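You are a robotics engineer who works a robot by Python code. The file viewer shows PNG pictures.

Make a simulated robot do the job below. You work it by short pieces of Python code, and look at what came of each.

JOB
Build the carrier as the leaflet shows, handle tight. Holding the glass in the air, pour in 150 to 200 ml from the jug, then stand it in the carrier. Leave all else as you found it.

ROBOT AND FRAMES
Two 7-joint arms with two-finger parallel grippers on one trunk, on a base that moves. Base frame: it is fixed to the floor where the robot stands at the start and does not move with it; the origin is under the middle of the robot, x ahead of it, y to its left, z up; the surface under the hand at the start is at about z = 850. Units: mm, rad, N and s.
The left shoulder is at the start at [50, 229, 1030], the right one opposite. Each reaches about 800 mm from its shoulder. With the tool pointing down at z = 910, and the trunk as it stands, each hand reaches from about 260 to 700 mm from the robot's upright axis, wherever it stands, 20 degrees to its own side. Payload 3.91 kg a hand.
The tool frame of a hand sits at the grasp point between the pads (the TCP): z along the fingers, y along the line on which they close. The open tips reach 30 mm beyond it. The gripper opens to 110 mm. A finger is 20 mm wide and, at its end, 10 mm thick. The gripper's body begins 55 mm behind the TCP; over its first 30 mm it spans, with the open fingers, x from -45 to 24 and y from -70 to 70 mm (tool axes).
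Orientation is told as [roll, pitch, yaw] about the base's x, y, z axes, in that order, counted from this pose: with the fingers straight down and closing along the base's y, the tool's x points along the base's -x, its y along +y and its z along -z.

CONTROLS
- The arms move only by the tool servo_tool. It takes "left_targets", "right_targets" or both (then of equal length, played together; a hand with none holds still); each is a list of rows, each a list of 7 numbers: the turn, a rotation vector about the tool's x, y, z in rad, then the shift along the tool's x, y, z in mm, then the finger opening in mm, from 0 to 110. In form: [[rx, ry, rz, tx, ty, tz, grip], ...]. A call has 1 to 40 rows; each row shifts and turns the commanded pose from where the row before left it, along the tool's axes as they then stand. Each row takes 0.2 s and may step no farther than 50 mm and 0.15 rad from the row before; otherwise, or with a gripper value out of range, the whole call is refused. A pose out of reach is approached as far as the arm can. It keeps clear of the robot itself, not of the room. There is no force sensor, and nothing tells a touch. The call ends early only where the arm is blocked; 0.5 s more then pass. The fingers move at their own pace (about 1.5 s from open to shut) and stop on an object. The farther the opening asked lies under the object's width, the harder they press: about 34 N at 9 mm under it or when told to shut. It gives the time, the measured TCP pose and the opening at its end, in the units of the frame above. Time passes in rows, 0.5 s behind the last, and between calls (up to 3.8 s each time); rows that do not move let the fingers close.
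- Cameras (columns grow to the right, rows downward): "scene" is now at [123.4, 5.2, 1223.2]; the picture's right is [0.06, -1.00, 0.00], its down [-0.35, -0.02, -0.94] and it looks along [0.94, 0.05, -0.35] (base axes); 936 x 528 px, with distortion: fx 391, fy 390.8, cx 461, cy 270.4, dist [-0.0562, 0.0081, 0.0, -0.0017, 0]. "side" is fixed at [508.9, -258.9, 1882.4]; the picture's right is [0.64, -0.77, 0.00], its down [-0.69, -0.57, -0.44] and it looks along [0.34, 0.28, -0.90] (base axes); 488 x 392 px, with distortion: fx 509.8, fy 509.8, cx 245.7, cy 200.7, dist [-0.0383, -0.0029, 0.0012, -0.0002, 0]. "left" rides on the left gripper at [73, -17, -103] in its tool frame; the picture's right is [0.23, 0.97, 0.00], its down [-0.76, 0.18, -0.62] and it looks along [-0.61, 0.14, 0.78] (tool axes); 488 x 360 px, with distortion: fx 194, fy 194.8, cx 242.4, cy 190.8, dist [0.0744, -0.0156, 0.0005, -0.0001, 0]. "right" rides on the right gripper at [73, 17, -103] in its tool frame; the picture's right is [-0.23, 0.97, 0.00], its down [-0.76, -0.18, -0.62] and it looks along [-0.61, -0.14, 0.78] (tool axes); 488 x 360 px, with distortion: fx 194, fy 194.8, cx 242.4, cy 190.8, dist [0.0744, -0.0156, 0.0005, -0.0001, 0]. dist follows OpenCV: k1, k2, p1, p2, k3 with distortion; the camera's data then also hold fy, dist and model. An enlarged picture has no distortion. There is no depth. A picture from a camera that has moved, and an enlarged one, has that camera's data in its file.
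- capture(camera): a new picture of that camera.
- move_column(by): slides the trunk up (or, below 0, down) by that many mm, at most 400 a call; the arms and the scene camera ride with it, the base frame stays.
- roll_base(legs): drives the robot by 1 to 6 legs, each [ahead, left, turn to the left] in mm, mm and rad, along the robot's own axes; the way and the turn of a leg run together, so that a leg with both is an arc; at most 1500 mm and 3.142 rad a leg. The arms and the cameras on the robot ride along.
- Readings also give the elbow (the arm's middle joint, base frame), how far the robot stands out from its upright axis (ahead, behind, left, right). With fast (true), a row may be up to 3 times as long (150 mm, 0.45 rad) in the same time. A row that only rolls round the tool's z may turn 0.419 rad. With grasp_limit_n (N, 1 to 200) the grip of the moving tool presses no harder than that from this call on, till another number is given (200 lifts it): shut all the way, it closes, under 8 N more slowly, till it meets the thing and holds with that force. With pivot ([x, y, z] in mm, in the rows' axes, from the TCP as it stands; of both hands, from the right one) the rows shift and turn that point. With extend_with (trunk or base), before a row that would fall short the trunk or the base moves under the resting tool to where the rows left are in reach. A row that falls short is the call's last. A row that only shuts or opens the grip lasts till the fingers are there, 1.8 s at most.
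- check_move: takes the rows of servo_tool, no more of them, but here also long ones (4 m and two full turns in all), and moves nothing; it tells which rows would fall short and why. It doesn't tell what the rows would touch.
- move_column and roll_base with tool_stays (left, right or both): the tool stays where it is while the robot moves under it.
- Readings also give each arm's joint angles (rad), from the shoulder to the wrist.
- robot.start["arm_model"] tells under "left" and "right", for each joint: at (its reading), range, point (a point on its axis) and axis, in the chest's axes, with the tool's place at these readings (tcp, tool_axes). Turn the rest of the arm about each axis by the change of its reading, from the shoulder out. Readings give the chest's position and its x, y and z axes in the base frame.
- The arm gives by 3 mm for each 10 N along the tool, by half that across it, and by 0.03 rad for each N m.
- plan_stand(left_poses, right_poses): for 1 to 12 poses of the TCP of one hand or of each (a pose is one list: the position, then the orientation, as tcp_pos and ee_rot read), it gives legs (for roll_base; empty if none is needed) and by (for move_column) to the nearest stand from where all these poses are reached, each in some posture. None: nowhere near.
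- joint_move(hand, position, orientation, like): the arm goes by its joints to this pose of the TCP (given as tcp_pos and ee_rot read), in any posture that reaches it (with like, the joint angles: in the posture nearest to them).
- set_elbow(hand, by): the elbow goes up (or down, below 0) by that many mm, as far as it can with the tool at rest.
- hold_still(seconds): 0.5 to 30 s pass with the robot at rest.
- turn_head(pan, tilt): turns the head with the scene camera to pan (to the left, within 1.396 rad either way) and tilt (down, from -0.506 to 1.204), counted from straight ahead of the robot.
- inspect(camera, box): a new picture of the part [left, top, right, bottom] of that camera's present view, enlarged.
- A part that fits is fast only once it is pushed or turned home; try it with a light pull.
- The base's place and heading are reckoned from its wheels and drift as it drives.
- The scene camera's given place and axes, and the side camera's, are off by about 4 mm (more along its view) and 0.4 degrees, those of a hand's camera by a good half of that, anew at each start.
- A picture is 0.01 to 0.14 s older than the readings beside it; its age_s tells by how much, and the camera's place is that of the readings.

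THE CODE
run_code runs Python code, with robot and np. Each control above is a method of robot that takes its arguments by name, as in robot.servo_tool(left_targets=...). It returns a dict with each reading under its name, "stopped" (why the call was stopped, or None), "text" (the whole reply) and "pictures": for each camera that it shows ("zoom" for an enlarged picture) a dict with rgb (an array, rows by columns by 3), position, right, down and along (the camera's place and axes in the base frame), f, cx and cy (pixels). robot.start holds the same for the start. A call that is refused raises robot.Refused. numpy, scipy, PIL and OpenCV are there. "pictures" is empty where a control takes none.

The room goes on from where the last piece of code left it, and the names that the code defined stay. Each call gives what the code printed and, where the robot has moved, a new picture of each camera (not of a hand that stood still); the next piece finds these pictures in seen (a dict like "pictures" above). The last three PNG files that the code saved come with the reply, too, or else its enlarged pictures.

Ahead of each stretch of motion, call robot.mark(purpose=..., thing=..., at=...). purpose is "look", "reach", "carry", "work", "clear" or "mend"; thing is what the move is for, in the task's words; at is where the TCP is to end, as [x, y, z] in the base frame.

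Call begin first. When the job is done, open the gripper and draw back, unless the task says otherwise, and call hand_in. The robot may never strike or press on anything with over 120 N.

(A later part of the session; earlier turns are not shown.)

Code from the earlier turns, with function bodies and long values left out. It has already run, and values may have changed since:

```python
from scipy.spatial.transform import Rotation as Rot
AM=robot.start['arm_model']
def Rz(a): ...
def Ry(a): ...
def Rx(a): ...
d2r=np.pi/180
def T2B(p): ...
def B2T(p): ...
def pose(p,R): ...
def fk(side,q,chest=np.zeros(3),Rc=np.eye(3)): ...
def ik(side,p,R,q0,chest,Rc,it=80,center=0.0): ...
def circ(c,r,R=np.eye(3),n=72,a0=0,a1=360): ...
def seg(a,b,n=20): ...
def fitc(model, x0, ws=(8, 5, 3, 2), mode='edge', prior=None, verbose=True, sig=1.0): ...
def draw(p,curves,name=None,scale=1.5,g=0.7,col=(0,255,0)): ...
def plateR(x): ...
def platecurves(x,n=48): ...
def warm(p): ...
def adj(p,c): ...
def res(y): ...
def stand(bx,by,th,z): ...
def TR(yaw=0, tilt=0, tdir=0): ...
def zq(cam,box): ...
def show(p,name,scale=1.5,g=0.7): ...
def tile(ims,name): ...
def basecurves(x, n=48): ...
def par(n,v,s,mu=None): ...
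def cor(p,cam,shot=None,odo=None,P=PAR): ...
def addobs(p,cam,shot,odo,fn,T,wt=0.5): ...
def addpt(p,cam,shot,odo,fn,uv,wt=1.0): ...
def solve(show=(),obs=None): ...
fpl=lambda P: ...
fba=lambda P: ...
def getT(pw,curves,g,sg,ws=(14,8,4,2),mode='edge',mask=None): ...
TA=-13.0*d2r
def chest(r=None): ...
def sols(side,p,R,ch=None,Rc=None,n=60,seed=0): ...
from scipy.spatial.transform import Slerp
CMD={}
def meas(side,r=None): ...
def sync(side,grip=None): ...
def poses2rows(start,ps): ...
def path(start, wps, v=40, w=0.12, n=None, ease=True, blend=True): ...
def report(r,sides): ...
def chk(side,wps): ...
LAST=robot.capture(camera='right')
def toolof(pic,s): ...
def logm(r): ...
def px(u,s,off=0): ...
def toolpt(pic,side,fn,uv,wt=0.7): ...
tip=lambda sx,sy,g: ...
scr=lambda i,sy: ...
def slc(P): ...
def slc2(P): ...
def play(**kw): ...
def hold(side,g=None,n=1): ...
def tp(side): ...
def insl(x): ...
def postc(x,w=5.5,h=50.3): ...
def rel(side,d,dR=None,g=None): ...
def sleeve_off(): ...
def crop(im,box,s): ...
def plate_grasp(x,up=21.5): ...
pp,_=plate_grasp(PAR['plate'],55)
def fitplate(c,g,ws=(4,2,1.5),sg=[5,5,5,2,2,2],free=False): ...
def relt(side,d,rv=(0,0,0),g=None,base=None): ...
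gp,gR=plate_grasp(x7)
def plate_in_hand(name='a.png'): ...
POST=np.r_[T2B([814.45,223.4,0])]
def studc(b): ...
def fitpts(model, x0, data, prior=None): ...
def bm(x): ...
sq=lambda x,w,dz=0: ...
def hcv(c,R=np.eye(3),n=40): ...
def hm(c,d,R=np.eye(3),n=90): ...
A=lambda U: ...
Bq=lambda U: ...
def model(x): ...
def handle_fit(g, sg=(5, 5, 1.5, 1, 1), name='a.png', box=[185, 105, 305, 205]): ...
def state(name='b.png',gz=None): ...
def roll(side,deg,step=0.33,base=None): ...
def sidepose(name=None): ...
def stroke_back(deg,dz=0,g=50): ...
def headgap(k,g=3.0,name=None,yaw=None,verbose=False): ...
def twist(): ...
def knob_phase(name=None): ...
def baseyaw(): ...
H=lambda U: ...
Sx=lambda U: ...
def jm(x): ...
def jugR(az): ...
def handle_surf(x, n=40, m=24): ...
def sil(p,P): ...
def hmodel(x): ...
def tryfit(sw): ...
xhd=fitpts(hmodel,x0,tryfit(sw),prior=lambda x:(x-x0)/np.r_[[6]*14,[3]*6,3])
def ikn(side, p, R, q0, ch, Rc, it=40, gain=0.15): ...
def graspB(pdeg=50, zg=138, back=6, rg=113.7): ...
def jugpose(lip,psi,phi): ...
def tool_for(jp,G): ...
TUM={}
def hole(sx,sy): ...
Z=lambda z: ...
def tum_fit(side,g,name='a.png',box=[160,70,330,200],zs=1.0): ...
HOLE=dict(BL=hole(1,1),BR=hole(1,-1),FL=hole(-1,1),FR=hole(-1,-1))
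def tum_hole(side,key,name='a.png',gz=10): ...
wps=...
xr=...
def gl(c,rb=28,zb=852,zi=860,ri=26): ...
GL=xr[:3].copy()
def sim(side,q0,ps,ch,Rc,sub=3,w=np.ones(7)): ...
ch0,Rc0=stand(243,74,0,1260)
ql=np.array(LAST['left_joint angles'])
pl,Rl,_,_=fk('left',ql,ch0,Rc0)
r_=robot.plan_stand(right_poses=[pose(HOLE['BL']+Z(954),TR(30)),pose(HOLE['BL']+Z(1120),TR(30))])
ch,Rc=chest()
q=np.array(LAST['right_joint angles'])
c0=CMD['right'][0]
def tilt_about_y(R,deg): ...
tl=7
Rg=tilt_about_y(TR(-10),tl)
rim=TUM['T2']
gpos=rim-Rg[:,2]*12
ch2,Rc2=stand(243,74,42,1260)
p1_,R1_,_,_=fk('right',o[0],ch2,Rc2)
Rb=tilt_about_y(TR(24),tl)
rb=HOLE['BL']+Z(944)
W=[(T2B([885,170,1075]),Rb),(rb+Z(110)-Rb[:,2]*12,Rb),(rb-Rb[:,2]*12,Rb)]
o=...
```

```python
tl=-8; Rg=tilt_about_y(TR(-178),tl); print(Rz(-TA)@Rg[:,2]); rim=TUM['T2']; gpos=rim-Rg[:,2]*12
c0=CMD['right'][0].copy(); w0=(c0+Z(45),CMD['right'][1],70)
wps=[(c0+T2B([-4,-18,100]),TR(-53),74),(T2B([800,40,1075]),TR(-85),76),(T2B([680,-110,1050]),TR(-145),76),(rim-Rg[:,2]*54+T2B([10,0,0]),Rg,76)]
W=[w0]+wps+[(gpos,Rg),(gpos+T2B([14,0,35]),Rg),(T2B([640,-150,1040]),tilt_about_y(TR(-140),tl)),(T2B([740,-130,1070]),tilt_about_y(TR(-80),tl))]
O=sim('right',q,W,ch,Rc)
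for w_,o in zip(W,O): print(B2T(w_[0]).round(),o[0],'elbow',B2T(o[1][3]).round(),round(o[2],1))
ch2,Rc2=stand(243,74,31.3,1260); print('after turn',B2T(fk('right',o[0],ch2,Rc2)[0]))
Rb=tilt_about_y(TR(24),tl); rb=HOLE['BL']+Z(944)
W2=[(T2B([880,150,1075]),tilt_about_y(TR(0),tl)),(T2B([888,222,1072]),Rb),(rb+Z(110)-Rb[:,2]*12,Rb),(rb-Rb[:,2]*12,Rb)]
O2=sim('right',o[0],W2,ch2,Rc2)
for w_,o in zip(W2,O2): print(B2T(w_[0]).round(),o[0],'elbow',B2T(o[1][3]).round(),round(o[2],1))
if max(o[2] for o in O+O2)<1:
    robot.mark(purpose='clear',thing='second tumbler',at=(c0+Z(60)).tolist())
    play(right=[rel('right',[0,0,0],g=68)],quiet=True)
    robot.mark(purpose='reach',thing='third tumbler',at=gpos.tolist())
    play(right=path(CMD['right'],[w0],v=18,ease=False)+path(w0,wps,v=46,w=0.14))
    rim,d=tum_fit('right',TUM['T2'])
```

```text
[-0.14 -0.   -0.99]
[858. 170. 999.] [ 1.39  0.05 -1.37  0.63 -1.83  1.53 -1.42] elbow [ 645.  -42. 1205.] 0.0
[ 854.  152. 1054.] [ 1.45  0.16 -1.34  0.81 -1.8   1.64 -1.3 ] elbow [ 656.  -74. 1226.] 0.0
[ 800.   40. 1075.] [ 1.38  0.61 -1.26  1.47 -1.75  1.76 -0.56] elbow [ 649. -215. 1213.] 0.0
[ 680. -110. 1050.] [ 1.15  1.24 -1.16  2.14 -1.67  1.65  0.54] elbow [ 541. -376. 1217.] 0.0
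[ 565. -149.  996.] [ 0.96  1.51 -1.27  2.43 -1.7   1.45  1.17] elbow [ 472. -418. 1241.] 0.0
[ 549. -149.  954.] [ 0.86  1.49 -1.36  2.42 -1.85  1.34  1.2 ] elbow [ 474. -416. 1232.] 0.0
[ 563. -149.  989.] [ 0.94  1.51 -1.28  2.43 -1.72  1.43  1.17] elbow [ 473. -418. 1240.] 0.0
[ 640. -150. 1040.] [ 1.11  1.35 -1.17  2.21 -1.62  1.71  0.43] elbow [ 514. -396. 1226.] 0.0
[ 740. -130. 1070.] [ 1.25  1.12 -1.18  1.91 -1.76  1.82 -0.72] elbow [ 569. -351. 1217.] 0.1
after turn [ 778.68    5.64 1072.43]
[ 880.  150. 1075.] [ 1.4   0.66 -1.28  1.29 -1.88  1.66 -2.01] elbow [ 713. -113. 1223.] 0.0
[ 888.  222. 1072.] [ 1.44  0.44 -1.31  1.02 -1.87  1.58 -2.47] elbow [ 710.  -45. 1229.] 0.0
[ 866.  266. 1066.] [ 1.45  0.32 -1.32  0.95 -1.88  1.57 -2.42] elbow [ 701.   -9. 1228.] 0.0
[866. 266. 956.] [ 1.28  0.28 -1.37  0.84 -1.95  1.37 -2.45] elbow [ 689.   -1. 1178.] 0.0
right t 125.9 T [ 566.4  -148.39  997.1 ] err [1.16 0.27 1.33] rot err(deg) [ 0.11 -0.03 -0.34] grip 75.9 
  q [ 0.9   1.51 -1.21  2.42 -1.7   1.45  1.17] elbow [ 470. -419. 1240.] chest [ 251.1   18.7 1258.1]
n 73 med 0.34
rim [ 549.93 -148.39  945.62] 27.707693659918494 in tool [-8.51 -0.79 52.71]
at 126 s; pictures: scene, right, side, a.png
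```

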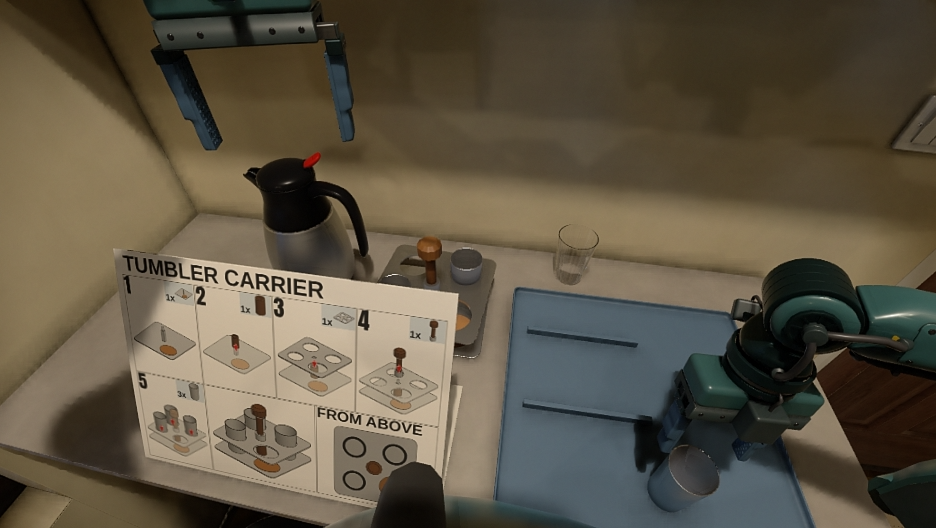

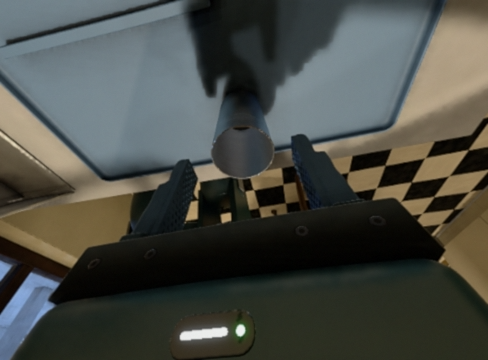

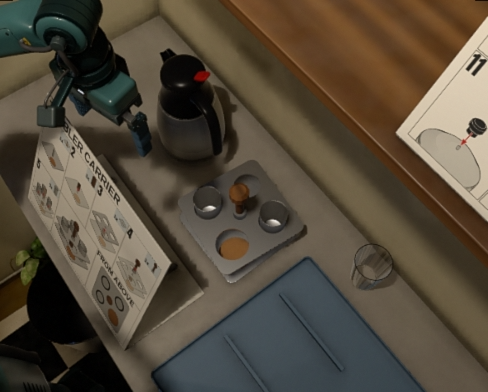

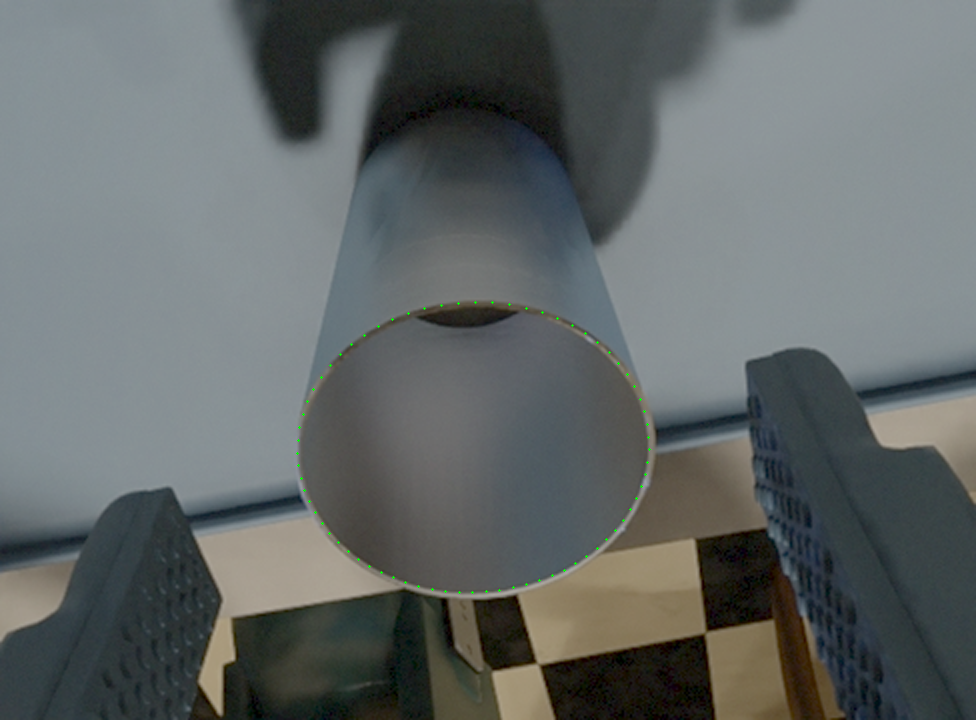

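```python
t=relt('right',[-9.8,-1.0,55.2-12],g=68)
play(right=path(CMD['right'],[t],v=18)+[(t[0],t[1],0)])
robot.mark(purpose='carry',thing='third tumbler',at=(HOLE['BL']+Z(956)).tolist())
c0=CMD['right'][0].copy()
wps=[(c0+T2B([14,0,35]),Rg,0),(T2B([640,-150,1040]),tilt_about_y(TR(-140),tl),0),(T2B([740,-130,1070]),tilt_about_y(TR(-80),tl),0)]
def path_yaw(start,wps,tl,**kw):
    # interpolate yaw about the vertical so a held upright thing stays upright
    s=(start[0],start[1]@Ry(-tl*d2r),start[2]); ps=path(s,[(a,b@Ry(-tl*d2r),g) for a,b,g in wps],**kw)
    return [(a,b@Ry(tl*d2r),g) for a,b,g in ps]
play(right=path_yaw(CMD['right'],wps,tl,v=42,w=0.135))
def turn_base(deg):
    global LAST
    x0,y0,h0=LAST['robot x, y, heading']
    LAST=robot.roll_base(legs=[[0,0,deg*d2r]]); x1,y1,h1=LAST['robot x, y, heading']
    Rr=Rz(h1-h0)
    for s in CMD: CMD[s]=[Rr@(CMD[s][0]-[x0,y0,0])+[x1,y1,0],Rr@CMD[s][1],CMD[s][2]]
    print('base',B2T([x1,y1,0]),h1/d2r+13,LAST['stopped']); report(LAST,['left','right'])
turn_base(15)
```

```text
right t 128.6 T [ 548.48 -147.7   953.8 ] err [-1.01  0.51 -0.56] rot err(deg) [ 0.23 -0.03 -0.24] grip 57.1 
  q [ 0.79  1.49 -1.29  2.42 -1.86  1.34  1.21] elbow [ 476. -416. 1232.] chest [ 251.1   18.7 1258.1]
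right t 132.2 T [ 740.89 -128.94 1068.8 ] err [ 0.89  1.06 -1.2 ] rot err(deg) [-0.04  0.11 -0.06] grip 57.0 
  q [ 1.2   1.11 -1.12  1.91 -1.78  1.83 -0.72] elbow [ 571. -347. 1212.] chest [ 250.1   19.6 1259.2]
base [238.98  73.54   0.  ] 31.73571990077792 None
left t 133.3 T [ 580.59  415.15 1281.1 ] err [7.47 1.55 0.6 ] rot err(deg) [-0.07 -0.11 -0.46] grip 109.7 
  q [ 1.94  0.46 -1.42  1.46 -1.26  1.91 -2.07] elbow [ 325.  538. 1364.] chest [ 250.7   19.1 1260.3]
right t 133.3 T [ 776.49    8.49 1067.4 ] err [ 4.24  0.2  -2.6 ] rot err(deg) [-0.2   0.1  -0.47] grip 57.0 
  q [ 1.2   1.11 -1.12  1.91 -1.78  1.84 -0.72] elbow [ 670. -247. 1212.] chest [ 250.7   19.1 1260.3]
at 133 s; pictures: scene, right, left, side
```

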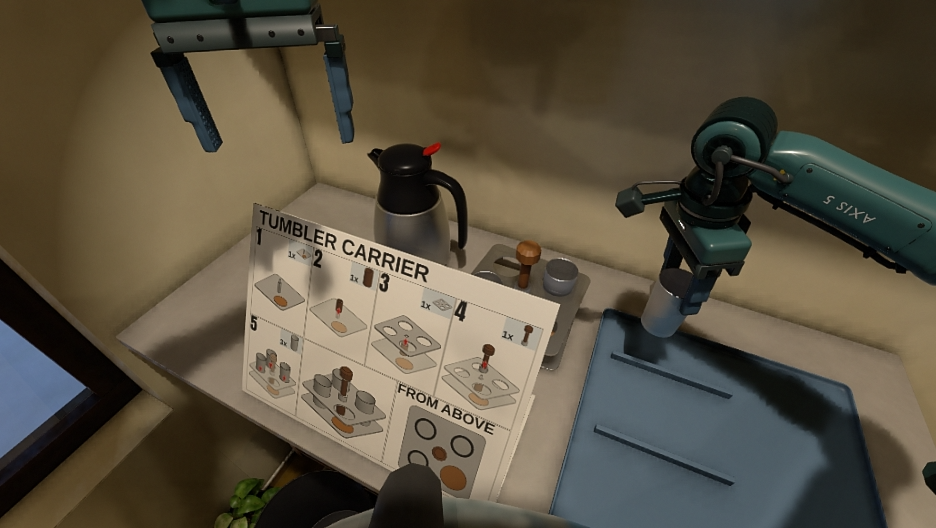

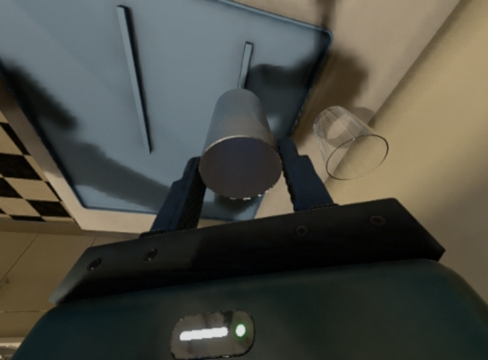

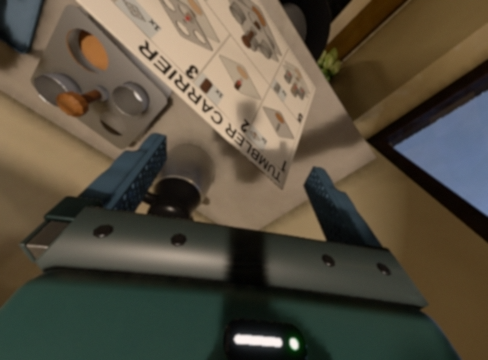

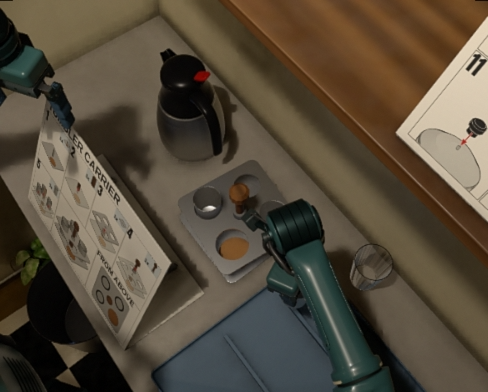

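```python
def resync(s):
    p,R=meas(s); p2,R2=tp(s); CMD[s][0]=(p+p2)/2; CMD[s][1]=Rot.from_matrix([R,R2]).mean().as_matrix()
resync('left'); resync('right')
g4r=zq('right',[290,90,410,195])
k=zq('scene',[440,220,620,330]); ck=cor(k,'scene')
x=fitc(lambda x:[(ck,circ([x[0],x[1],1014.2],13))],POST[:2],ws=(14,8,4,2)); print('knob in this frame',B2T(np.r_[x,0]))
wps=[(T2B([840,85,1074]),tilt_about_y(TR(-35),tl),0),(T2B([882,160,1074]),tilt_about_y(TR(0),tl),0),(T2B([888,225,1072]),tilt_about_y(TR(20),tl),0),(HOLE['BL']+Z(1056)-Rb[:,2]*12+T2B([2,0,0]),Rb,0),(HOLE['BL']+Z(1018)-Rb[:,2]*12,Rb,0)]
if np.linalg.norm(x-POST[:2])<8:
    play(right=path_yaw(CMD['right'],wps,tl,v=34,w=0.135))
    off=tum_hole('right','BL',gz=11)
```

```text
n 62 med 0.23
knob in this frame [813.45 220.5    0.  ]
right t 136.8 T [ 864.93  266.91 1030.9 ] err [-1.34  0.42  1.02] rot err(deg) [-0.01  0.03 -0.23] grip 57.0 
  q [ 1.38  0.32 -1.32  0.93 -1.92  1.52 -2.42] elbow [ 698.   -8. 1208.] chest [ 250.5   18.4 1260.7]
n 86 med 0.18
n 112 med 0.2
rim [ 865.43  267.07 1020.45] in tool [1.31 0.36 8.9 ] plate [814.81 220.62 904.72] [-18.37  -0.1   -0.58] rim-hole [ -2.75   2.25 115.32]
at 137 s; pictures: scene, right, side, a.png
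```

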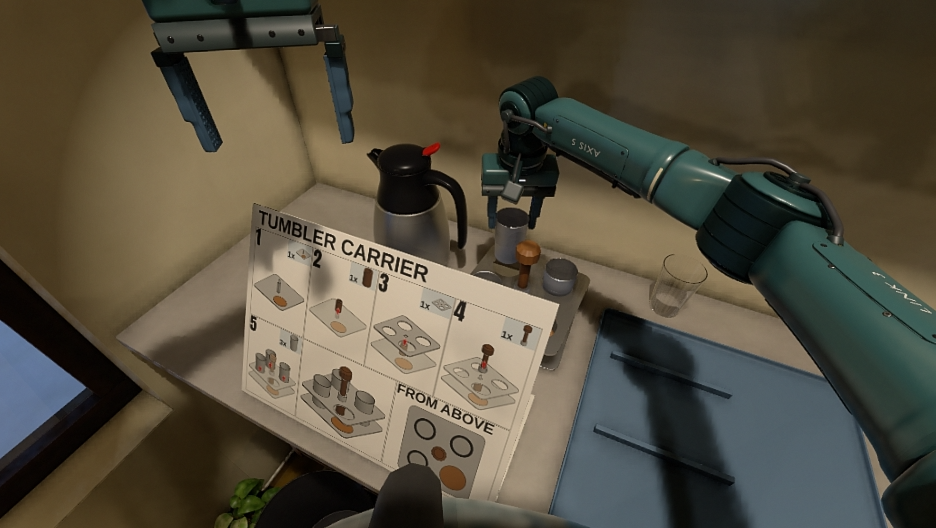

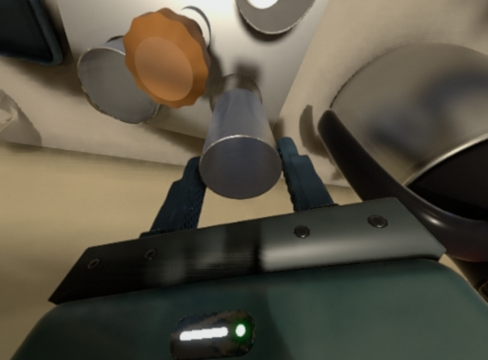

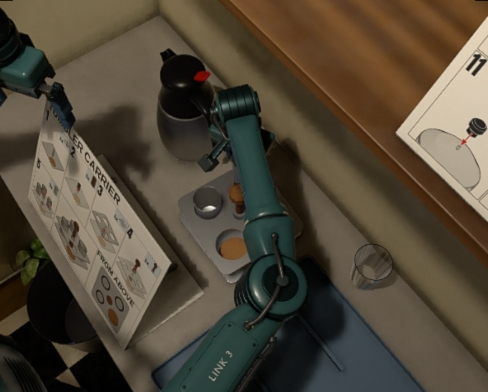

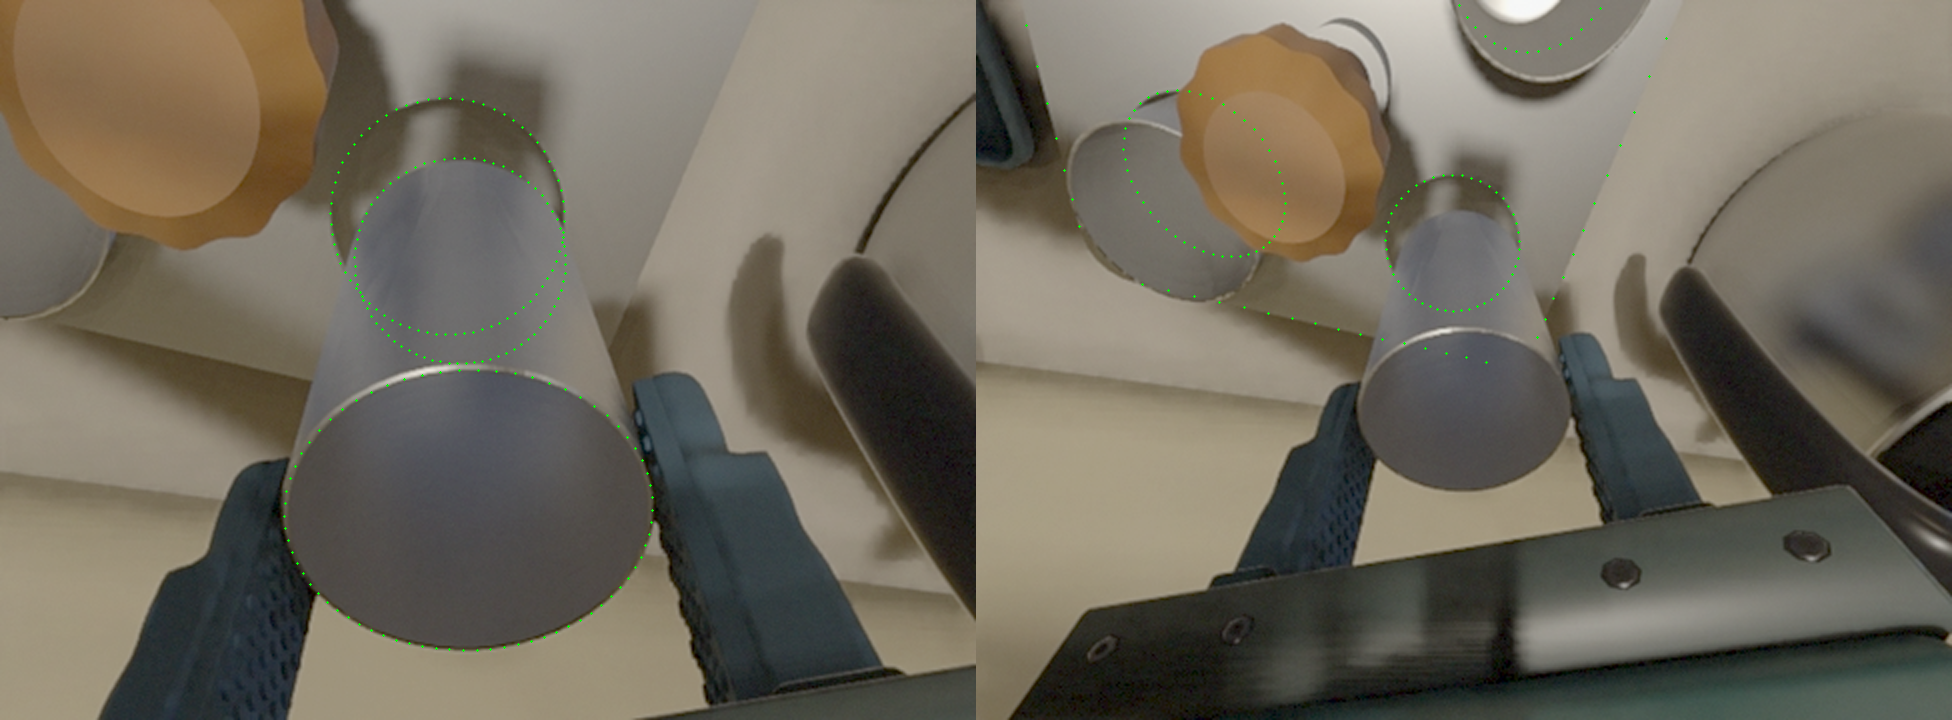

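```python
j4r=zq('right',[290,60,488,260])
dz=76; ox,oy=-off[0]*0.85,-off[1]*0.9
play(right=path(CMD['right'],[rel('right',[ox,oy,-14]),rel('right',[ox,oy,-dz+8]),],v=16,ease=False)+[rel('right',[ox,oy,-dz+3]),rel('right',[ox,oy,-dz])])
j5r=zq('right',[290,60,488,260])
k=zq('scene',[440,200,620,330]); 
tile([draw(j4r,[],scale=1.8,g=0.5),draw(j5r,[],scale=1.8,g=0.5)],'a.png'); show(k,'b.png')
```

```text
right t 138.4 T [868.96 264.55 954.8 ] err [0.36 0.08 0.92] rot err(deg) [-0.15 -0.09 -0.31] grip 57.0 
  q [ 1.28  0.28 -1.36  0.82 -1.96  1.37 -2.46] elbow [ 688.    0. 1178.] chest [ 249.9   17.4 1260.8]
at 138 s; pictures: scene, right, side, a.png, b.png
```

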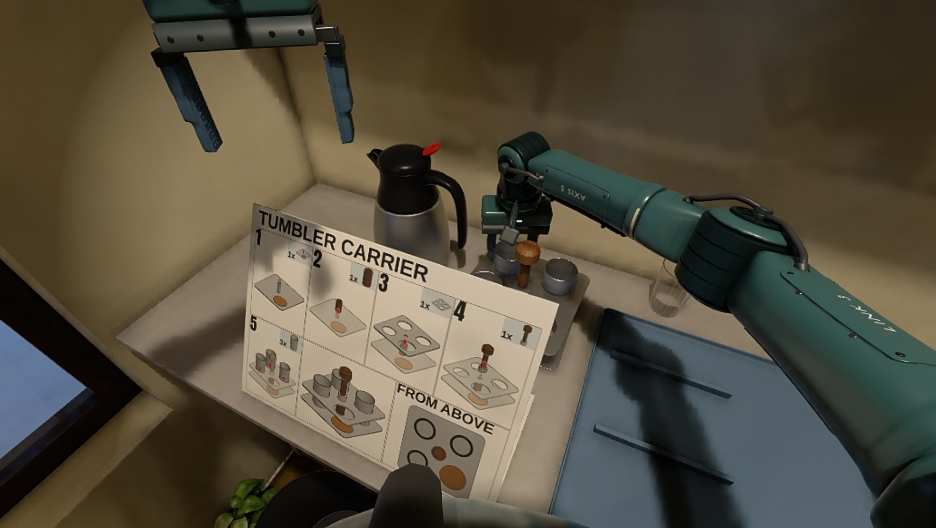

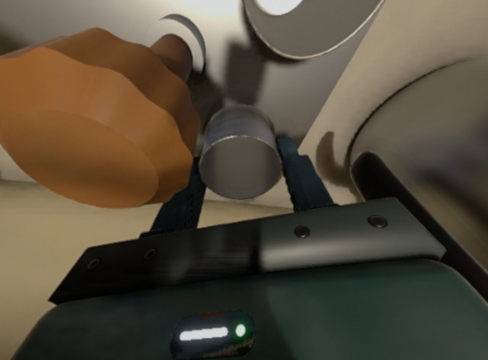

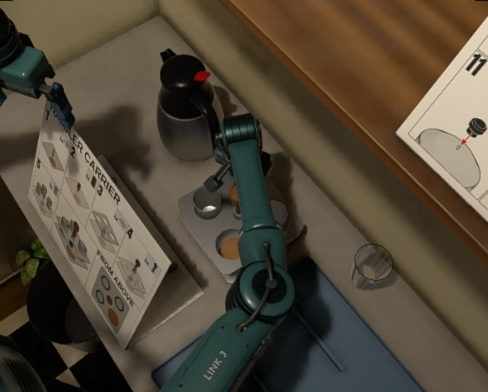

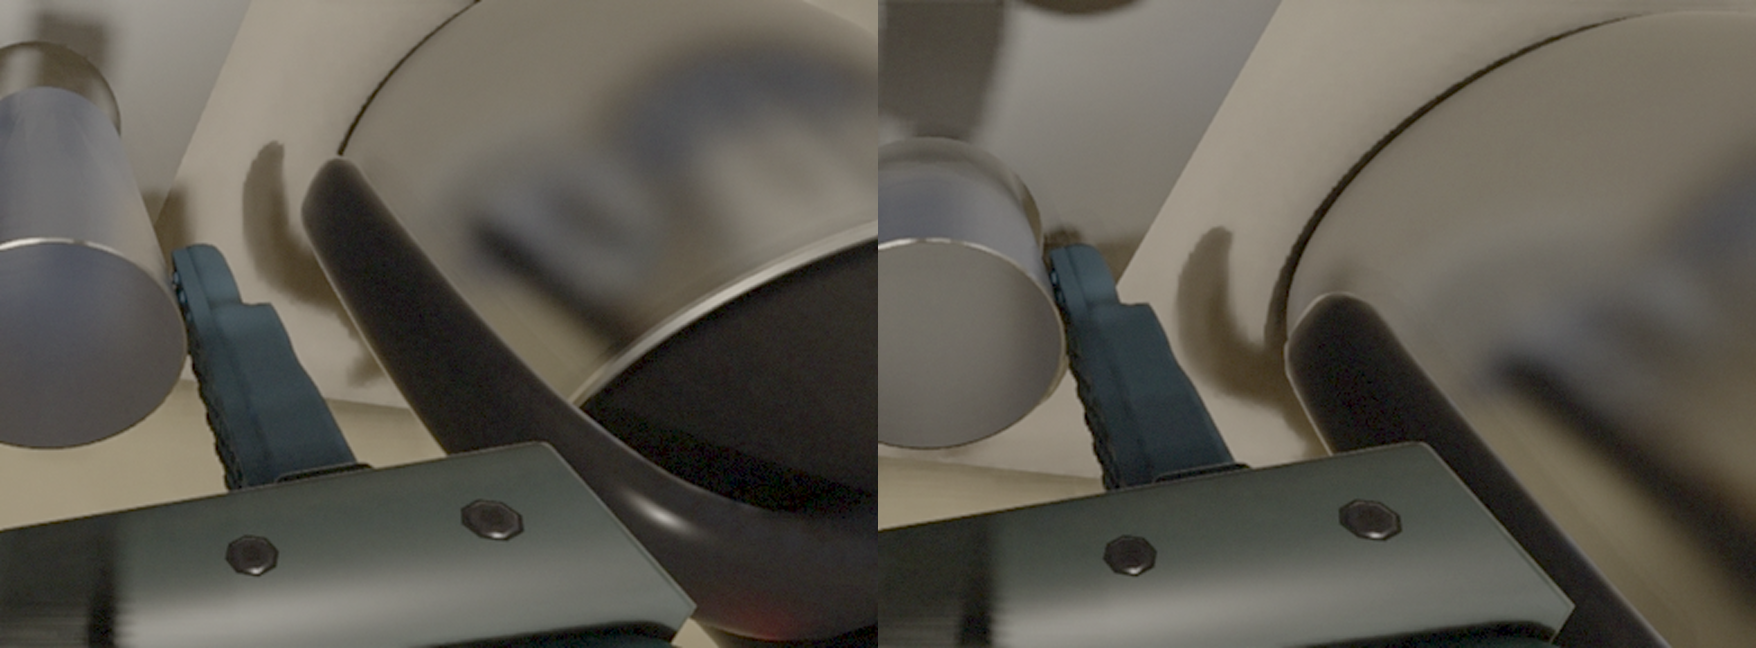

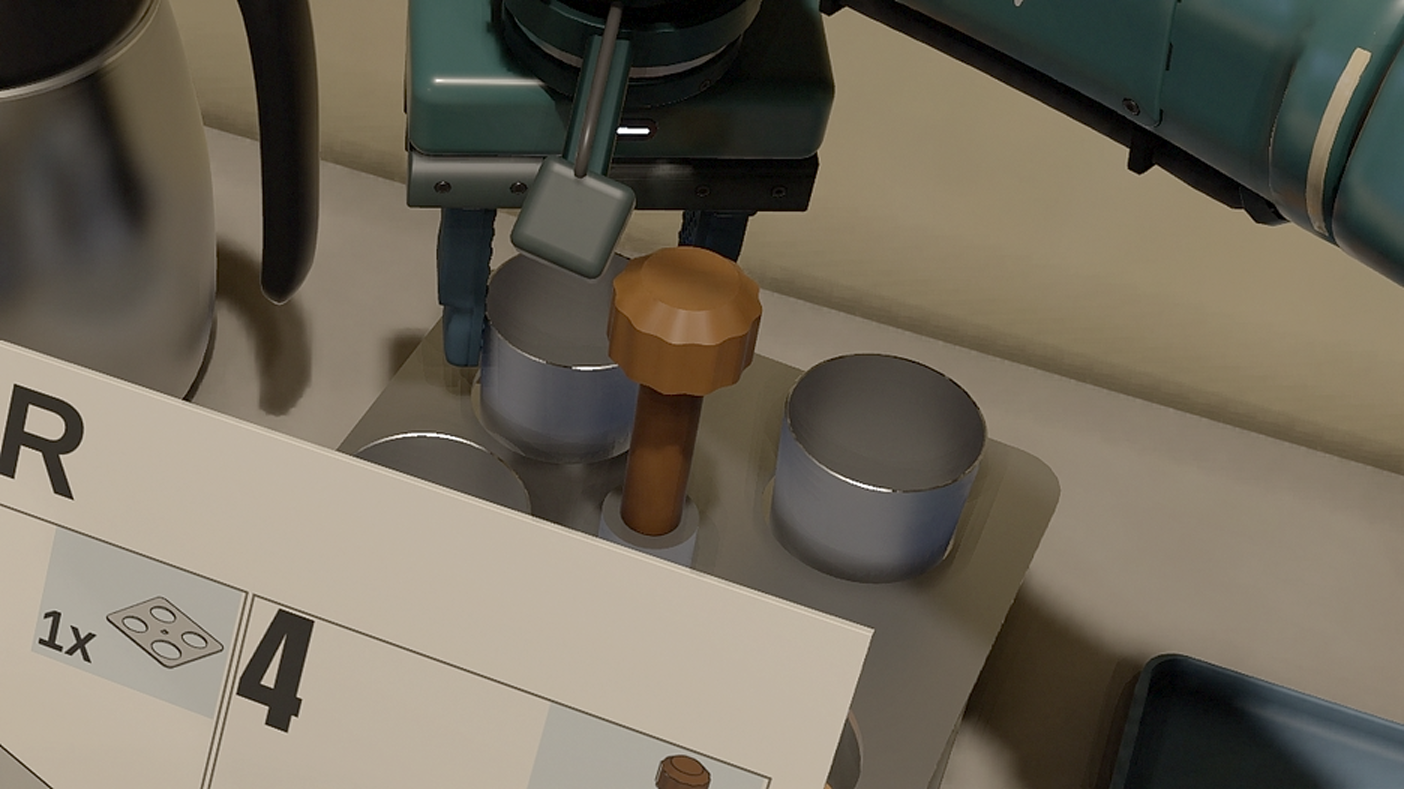

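```python
from scipy.spatial import cKDTree
def boxpts(lo,hi,s=8):
    ax=[np.linspace(a,b,max(2,int(np.ceil((b-a)/s))+1)) for a,b in zip(lo,hi)]; G=np.stack(np.meshgrid(*ax,indexing='ij'),-1).reshape(-1,3)
    return G[(np.isclose(G,lo)|np.isclose(G,hi)).any(1)]
def revpts(prof,c=(0,0,0),s=6):
    prof=np.array(prof,float); zs=np.arange(prof[0,0],prof[-1,0]+.1,s); return np.vstack([circ(np.array(c)+[0,0,z],r,n=max(8,int(2*np.pi*r/s))) for z,r in zip(zs,np.interp(zs,prof[:,0],prof[:,1]))])
def cappts(a,b,r,s=14):
    d=b-a; L=np.linalg.norm(d); Rr=Rot.align_vectors([d/L],[[0,0,1]])[0].as_matrix()
    zs=np.r_[-r*np.array([1,.85,.5]),np.arange(0,L,s),L,L+r*np.array([.5,.85,1])]; rs=np.sqrt(np.maximum(1,r*r-np.maximum(0,np.maximum(-zs,zs-L))**2))
    return a+np.vstack([circ([0,0,z],q,n=20) for z,q in zip(zs,rs)])@Rr.T
def grip_parts(side,g):
    sg=1 if side=='right' else -1; w=max(63,g/2+17)
    F=[boxpts([-10,g/2,10],[10,g/2+10,30],5),boxpts([-10,g/2,-55],[10,g/2+17,10],5)]; F=np.vstack(F+[f*[1,-1,1] for f in F])
    B=np.vstack([boxpts([-45,-w,-85],[24,w,-55],6),boxpts([-47,-65,-118],[28,65,-85],8),boxpts([62,sg*19-20,-135],[102,sg*19+20,-93],7),revpts([(-190,47),(-118,45)],s=12)])
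    return F,B
PROF=np.array([(0,66),(6,71),(30,74.5),(60,76),(100,73),(130,67),(157,60),(180,53),(205,47),(228,47.5),(238,45),(246,34),(251,10)],float)
JBODY=np.vstack([revpts(PROF),circ([0,0,0],45,n=30),circ([0,0,0],20,n=12),boxpts([45,-12,212],[72,12,231],5),boxpts([30,-13,245],[62,13,262],6)@Rz(np.pi+27*d2r).T])
JHAND=handle_surf(xhd,n=50).reshape(-1,3)
GPROF=[(0,27),(102.3,37.2)]; GPTS=revpts(GPROF,s=5)
Tb=lambda P:P@Rz(TA).T
lf=np.array([[471+154*t+dx,y,851+259*t] for t in np.linspace(0,1,36) for y in np.arange(141,567,8) for dx in(0,8)])
CARR=np.vstack([boxpts([-102,-102,0],[102,102,54],9)@Rz(-3*d2r).T+[814.4,223,852],revpts([(54,14),(72,14),(73,9),(135,9),(137,20),(156,20),(162,13)],(814.4,223,852),5)]+[revpts([(54,27),(92,29)],B2T(HOLE[k])+Z(852)) for k in('BL','BR','FL')])
ENV=dict(leaf=Tb(np.vstack([lf,boxpts([471,141,851],[660,565,858],12),boxpts([600,330,851],[665,380,1000],12)])),carr=Tb(CARR),tray=Tb(boxpts([478,-345,852],[880,80,869],14)),wall=Tb(boxpts([1008,-400,851],[1009,700,1475],16)),shelf=Tb(np.vstack([boxpts([795,-400,1470],[1008,700,1471],16),np.array([[1008-t*180,y,1385+t*90] for t in np.linspace(0,1,20) for y in(200,230)])])))
ENVT={k:cKDTree(v) for k,v in ENV.items()}
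def arm_pts(pts): return np.vstack([cappts(pts[1],pts[3],58),cappts(pts[3],pts[3]+(pts[5]-pts[3])*0.35,56),cappts(pts[3],pts[5],44)])
def dmin(A,B): return float((B if isinstance(B,cKDTree) else cKDTree(B)).query(A)[0].min())
def clear(sets,against,lim=45):
    out={}
    for a,A in sets.items():
        for b,B in against.items():
            d=dmin(A,B)
            if d<lim: out[a+'-'+b]=round(d)
    return out
def body_sets(side,p,R,g,pts):
    F,B=grip_parts(side,g); return {side[0]+'F':p+F@R.T,side[0]+'B':p+B@R.T,side[0]+'A':arm_pts(pts)}
def GR(az,pitch=17):
    pr=pitch*d2r; z=np.array([np.cos(pr),0,-np.sin(pr)]); x=np.array([np.sin(pr),0,np.cos(pr)]); return Rz(TA+az*d2r)@np.c_[x,np.cross(z,x),z]
def glass_tool(foot,az,pitch=17,hc=73,ahead=12):
    R=GR(az,pitch); return np.array(foot)+Z(hc)-R[:,2]*ahead,R
GFOOT=np.r_[GL[:2],852.]
TH=2; chN,RcN=stand(241,74,TH,1260)
def ride(p,R,deg): 
    c=T2B([241,74,0]); return Rz(deg*d2r)@(p-c)+c,Rz(deg*d2r)@R
ch,Rc=chest(); qr=np.array(LAST['right_joint angles']); ql=np.array(LAST['left_joint angles'])
up=[(CMD['right'][0]+Z(50),CMD['right'][1]),(CMD['right'][0]+T2B([-5,-15,118]),CMD['right'][1]),(T2B([790,170,1095]),TR(-20))]
O=sim('right',qr,up,ch,Rc); q1=O[-1][0]; p1_,R1_,_,_=fk('right',q1,chN,RcN); print('after turn',B2T(p1_),q1)
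gp_=glass_tool(GFOOT,20); pre=(gp_[0]-gp_[1][:,2]*75,gp_[1])
for nm,mid in [('cw',[(T2B([790,-130,1060]),TR(-120,30,20))]),]:
    W=mid+[pre,gp_]
    for w_,o in zip(W,sim('right',q1,W,chN,RcN)): print(nm,B2T(w_[0]).round(),o[0],'elbow',B2T(o[1][3]).round(),round(o[2],1),clear(body_sets('right',w_[0],w_[1],95,o[1]),ENVT))
qg=o[0]
```

```text
after turn [ 767.47 -113.18 1093.87] [ 1.36  0.65 -1.18  1.51 -1.75  1.82 -1.44]
cw [ 790. -130. 1060.] [ 1.06  0.88 -1.02  1.83 -2.1   1.33 -0.18] elbow [ 496. -374. 1166.] 0.0 {}
cw [865. -59. 950.] [ 0.31  0.25 -0.35  1.51 -2.83  0.45  0.02] elbow [ 412. -220.  978.] 0.0 {}
cw [933. -34. 929.] [ 0.55  0.17 -0.45  1.09 -2.75  0.28 -0.03] elbow [ 477. -190. 1008.] 0.0 {'rF-wall': 26, 'rB-tray': 33}
at 138 s; pictures: none, as the robot has not moved
```

```python
ks=robot.capture(camera='scene')['pictures']['scene']; kd=robot.capture(camera='side')['pictures']['side']; kl=robot.capture(camera='left')['pictures']['left']
show(ks,'a.png',1.5); show(kd,'b.png',2.2); show(kl,'c.png',2)
print(LAST['text'])
for s in ['left','right']: print(s,[np.round(j['range'],2) for j in robot.start['arm_model'][s]['joints']] if 'joints' in robot.start['arm_model'][s] else robot.start['arm_model'][s].keys())
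```

```text
clock: 138.4
left_tcp_pos: [657.5, 273.7, 1282.0]
left_ee_rot: [0.001, 0.002, 0.324]
left_grip_width: 109.7
left_joint angles: [1.937, 0.463, -1.419, 1.457, -1.264, 1.911, -2.068]
left_elbow: [439.9, 449.5, 1364.9]
right_tcp_pos: [906.2, 62.3, 954.8]
right_ee_rot: [-0.003, -0.14, 0.187]
right_grip_width: 57.0
right_joint angles: [1.279, 0.281, -1.356, 0.824, -1.955, 1.368, -2.464]
right_elbow: [670.0, -154.5, 1178.0]
right joints allow a turn about the tool's z of: [5.76, -0.524]
trunk travel left (down, up): [-480.0, 23.0]
robot x, y, heading: [249.4, 17.9, 0.327]
stands out: [673.0, 295.0, 416.0, 364.0]
chest position: [249.9, 17.4, 1260.8]
chest axes: [[0.9481, 0.3181, 0.0006], [-0.3181, 0.9481, -0.0001], [-0.0006, -0.0001, 1.0]]
head pan, tilt: [-0.12, 0.78]
left dict_keys(['at', 'range', 'point', 'axis', 'slides', 'tcp', 'tool_axes'])
right dict_keys(['at', 'range', 'point', 'axis', 'slides', 'tcp', 'tool_axes'])
at 138 s; pictures: a.png, b.png, c.png
```

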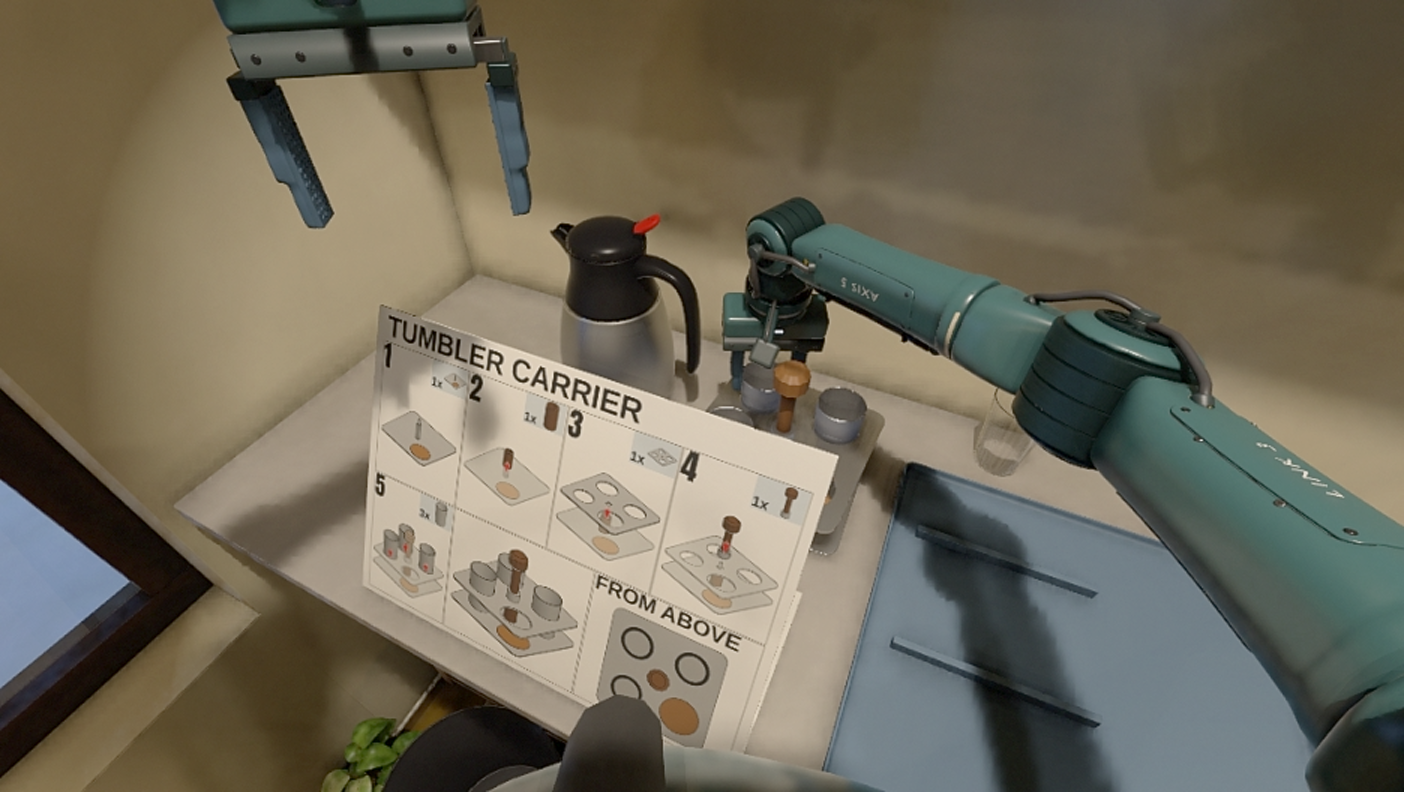

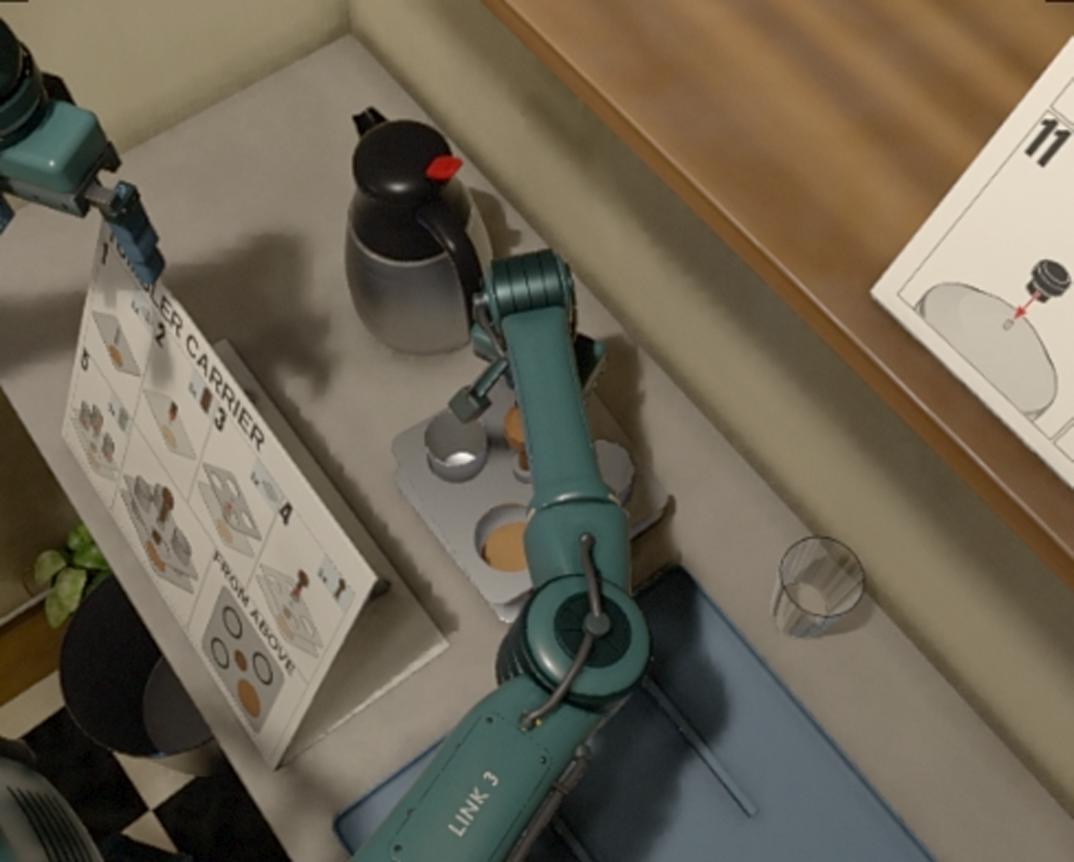

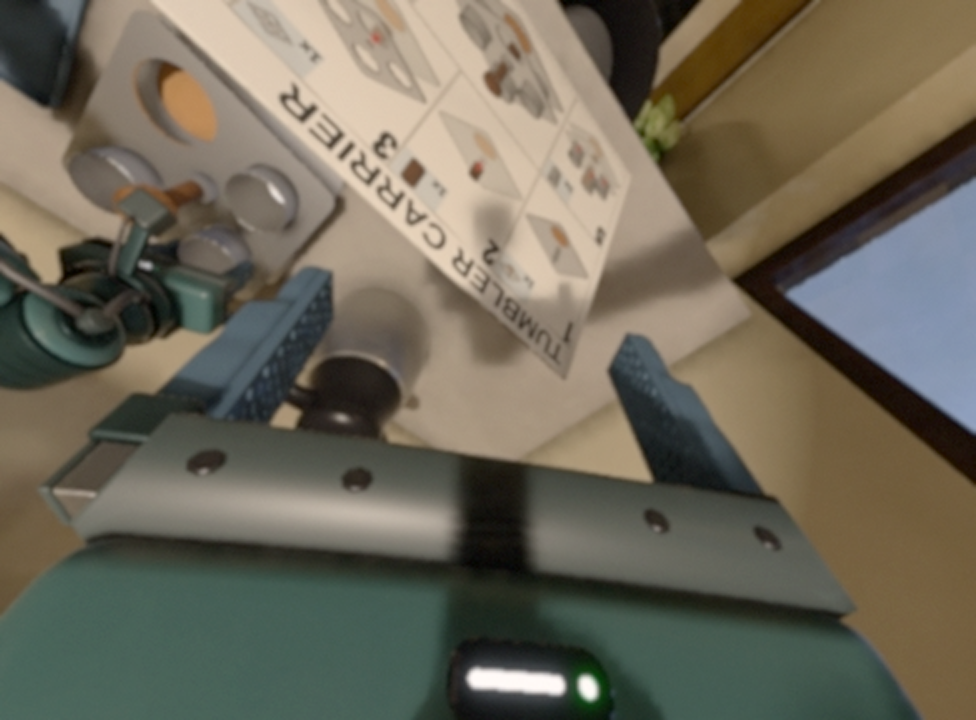

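```python
print([np.round(r,2) for r in AM['right']['range']]); print([np.round(r,2) for r in AM['left']['range']])
print(type(ENV), ENV.keys() if hasattr(ENV,'keys') else None, type(ENVT), ENVT.keys() if hasattr(ENVT,'keys') else None)
print(B2T(chN),RcN)
p0,R0_,_=CMD['right']
P=path(CMD['right'],[(p0+Z(55),R0_,68),(T2B([860,250,1075]),TR(15),68),(T2B([790,170,1095]),TR(-20),68)])
print(len(P),P[0])
o=sim('right',LAST['right_joint angles'],P,*chest())
print(type(o),len(o),o[-1])
```

```text
[array([-1.15,  2.97]), array([-0.4 ,  2.57]), array([-2.57,  2.57]), array([0.03, 2.51]), array([-2.86,  2.86]), array([-2.01,  2.01]), array([-3.,  3.])]
[array([-1.15,  2.97]), array([-0.4 ,  2.57]), array([-2.57,  2.57]), array([0.03, 2.51]), array([-2.86,  2.86]), array([-2.01,  2.01]), array([-3.,  3.])]
<class 'dict'> dict_keys(['leaf', 'carr', 'tray', 'wall', 'shelf']) <class 'dict'> dict_keys(['leaf', 'carr', 'tray', 'wall', 'shelf'])
[ 241.   74. 1260.] [[ 0.98  0.19  0.  ]
 [-0.19  0.98 -0.  ]
 [-0.    0.    1.  ]]
10 (array([905.83,  62.3 , 971.73]), array([[-0.97, -0.19,  0.14],
       [-0.19,  0.98,  0.03],
       [-0.14, -0.  , -0.99]]), np.float64(21.684001640964983))
<class 'list'> 10 (array([ 1.36,  0.65, -1.18,  1.51, -1.76,  1.82, -1.44]), array([[ 349.66, -122.75, 1260.85],
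       [ 370.15, -183.81, 1260.85],
       [ 456.68, -214.32, 1245.52],
       [ 665.77, -267.56, 1214.89],
       [ 723.63, -190.88, 1234.9 ],
       [ 808.  ,  -12.05, 1285.  ],
       [ 808.  ,  -12.06, 1230.  ]]), np.float64(0.005895833336615721), np.float64(6.0046299618596176e-05))
at 138 s; pictures: none, as the robot has not moved
```

```python
RNG=np.array(AM['right']['range'])
def evalp(side,q0,P,ch,Rc,env=None,every=1,verbose=False):
    o=sim(side,q0,P,ch,Rc)
    Q=np.array([a[0] for a in o]); marg=np.minimum(Q-RNG[:,0],RNG[:,1]-Q).min(0)
    err=max(a[2] for a in o); er=max(a[3] for a in o)
    dq=np.abs(np.diff(np.vstack([q0,Q]),axis=0)).max(0)
    worst={}
    if env is not None:
        for i in range(0,len(P),every):
            c=clear(body_sets(side,P[i][0],P[i][1],P[i][2],o[i][1]),env)
            if verbose: print(i,B2T(P[i][0]).round(),np.round(o[i][0],2),c)
            for k,v in (c.items() if isinstance(c,dict) else []):
                if k not in worst or v<worst[k]: worst[k]=v
    return dict(q=Q[-1].round(2),marg=marg.round(2),err=round(err,1),er=round(er,3),dq=dq.round(2),q6min=np.abs(Q[:,5]).min().round(2),elbow=B2T(o[-1][1][3]).round(),worst=worst,n=len(P)),o
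r,o=evalp('right',LAST['right_joint angles'],P,*chest(),ENVT,verbose=True); print(r)
print(glass_tool(GFOOT,20))
```

```text
0 [869. 264. 972.] [ 1.3   0.29 -1.35  0.85 -1.95  1.4  -2.46] {'rF-carr': 2, 'rB-carr': 22}
1 [ 869.  264. 1007.] [ 1.35  0.31 -1.33  0.89 -1.93  1.46 -2.45] {'rF-carr': 34}
2 [ 866.  259. 1050.] [ 1.42  0.3  -1.3   0.85 -1.87  1.59 -2.4 ] {'rF-carr': 37}
3 [ 859.  249. 1076.] [ 1.46  0.3  -1.28  0.85 -1.82  1.7  -2.33] {'rF-carr': 45}
4 [ 851.  238. 1083.] [ 1.45  0.36 -1.26  0.96 -1.82  1.72 -2.16] {}
5 [ 840.  225. 1088.] [ 1.44  0.43 -1.24  1.09 -1.81  1.75 -1.99] {}
6 [ 827.  209. 1092.] [ 1.42  0.5  -1.23  1.22 -1.79  1.78 -1.82] {}
7 [ 811.  192. 1094.] [ 1.39  0.57 -1.21  1.35 -1.78  1.8  -1.64] {}
8 [ 797.  178. 1095.] [ 1.37  0.62 -1.19  1.46 -1.76  1.81 -1.5 ] {}
9 [ 790.  170. 1095.] [ 1.36  0.65 -1.18  1.51 -1.76  1.82 -1.44] {}
{'q': array([ 1.36,  0.65, -1.18,  1.51, -1.76,  1.82, -1.44]), 'marg': array([1.51, 0.69, 1.22, 0.81, 0.92, 0.19, 0.54]), 'err': np.float64(0.1), 'er': np.float64(0.0), 'dq': array([0.07, 0.07, 0.03, 0.14, 0.06, 0.13, 0.18]), 'q6min': np.float64(1.4), 'elbow': array([ 709., -111., 1215.]), 'worst': {'rF-carr': 2, 'rB-carr': 22}, 'n': 10}
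(array([ 901.29, -243.03,  928.51]), array([[ 0.29,  0.12,  0.95],
       [ 0.04, -0.99,  0.12],
       [ 0.96,  0.  , -0.29]]))
at 138 s; pictures: none, as the robot has not moved
```

```python
qret=o[-1][0]; pret=P[-1]
bx=np.array(LAST['robot x, y, heading'][:2]+[0]) if isinstance(LAST['robot x, y, heading'],list) else np.r_[LAST['robot x, y, heading'][:2],0]
def afterturn(ps,deg):
    Rr=Rz(d2r(deg)); return (bx+Rr@(ps[0]-bx),Rr@ps[1],ps[2])
st=afterturn(pret,-30); print(B2T(st[0]))
CORK=T2B([760.9,178.9,856.5])
for az in (20,28,35):
    g=glass_tool(GFOOT,az); pre=(g[0]-g[1][:,2]*80,g[1],92)
    P1=path(st,[(T2B([795,-125,1045]),TR(-115+az-20,35,az),85),pre,(g[0],g[1],92)])
    r1,o1=evalp('right',qret,P1,chN,RcN,ENVT); print(az,'grasp',r1)
    for paz in (75,):
        gp=glass_tool(T2B([715,-70,935]),paz); up=glass_tool(GFOOT+Z(45),az)
        P2=path((g[0],g[1],70),[(up[0],up[1],70),(gp[0],gp[1],70)])
        r2,o2=evalp('right',o1[-1][0],P2,chN,RcN,ENVT); print('  pour',paz,r2)
        for caz in (62,75):
            a=glass_tool(CORK+Z(75),caz); b=glass_tool(CORK,caz)
            P3=path((gp[0],gp[1],70),[(a[0],a[1],70),(b[0],b[1],70)])
            r3,o3=evalp('right',o2[-1][0],P3,chN,RcN,ENVT); print('    place',caz,r3)
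```

```text
Traceback (most recent call last):
  File "code86", line 5, in <module>
    st=afterturn(pret,-30); print(B2T(st[0]))
  File "code86", line 4, in afterturn
    Rr=Rz(d2r(deg)); return (bx+Rr@(ps[0]-bx),Rr@ps[1],ps[2])
          ~~~^^^^^
TypeError: 'float' object is not callable
at 138 s; pictures: none, as the robot has not moved
```

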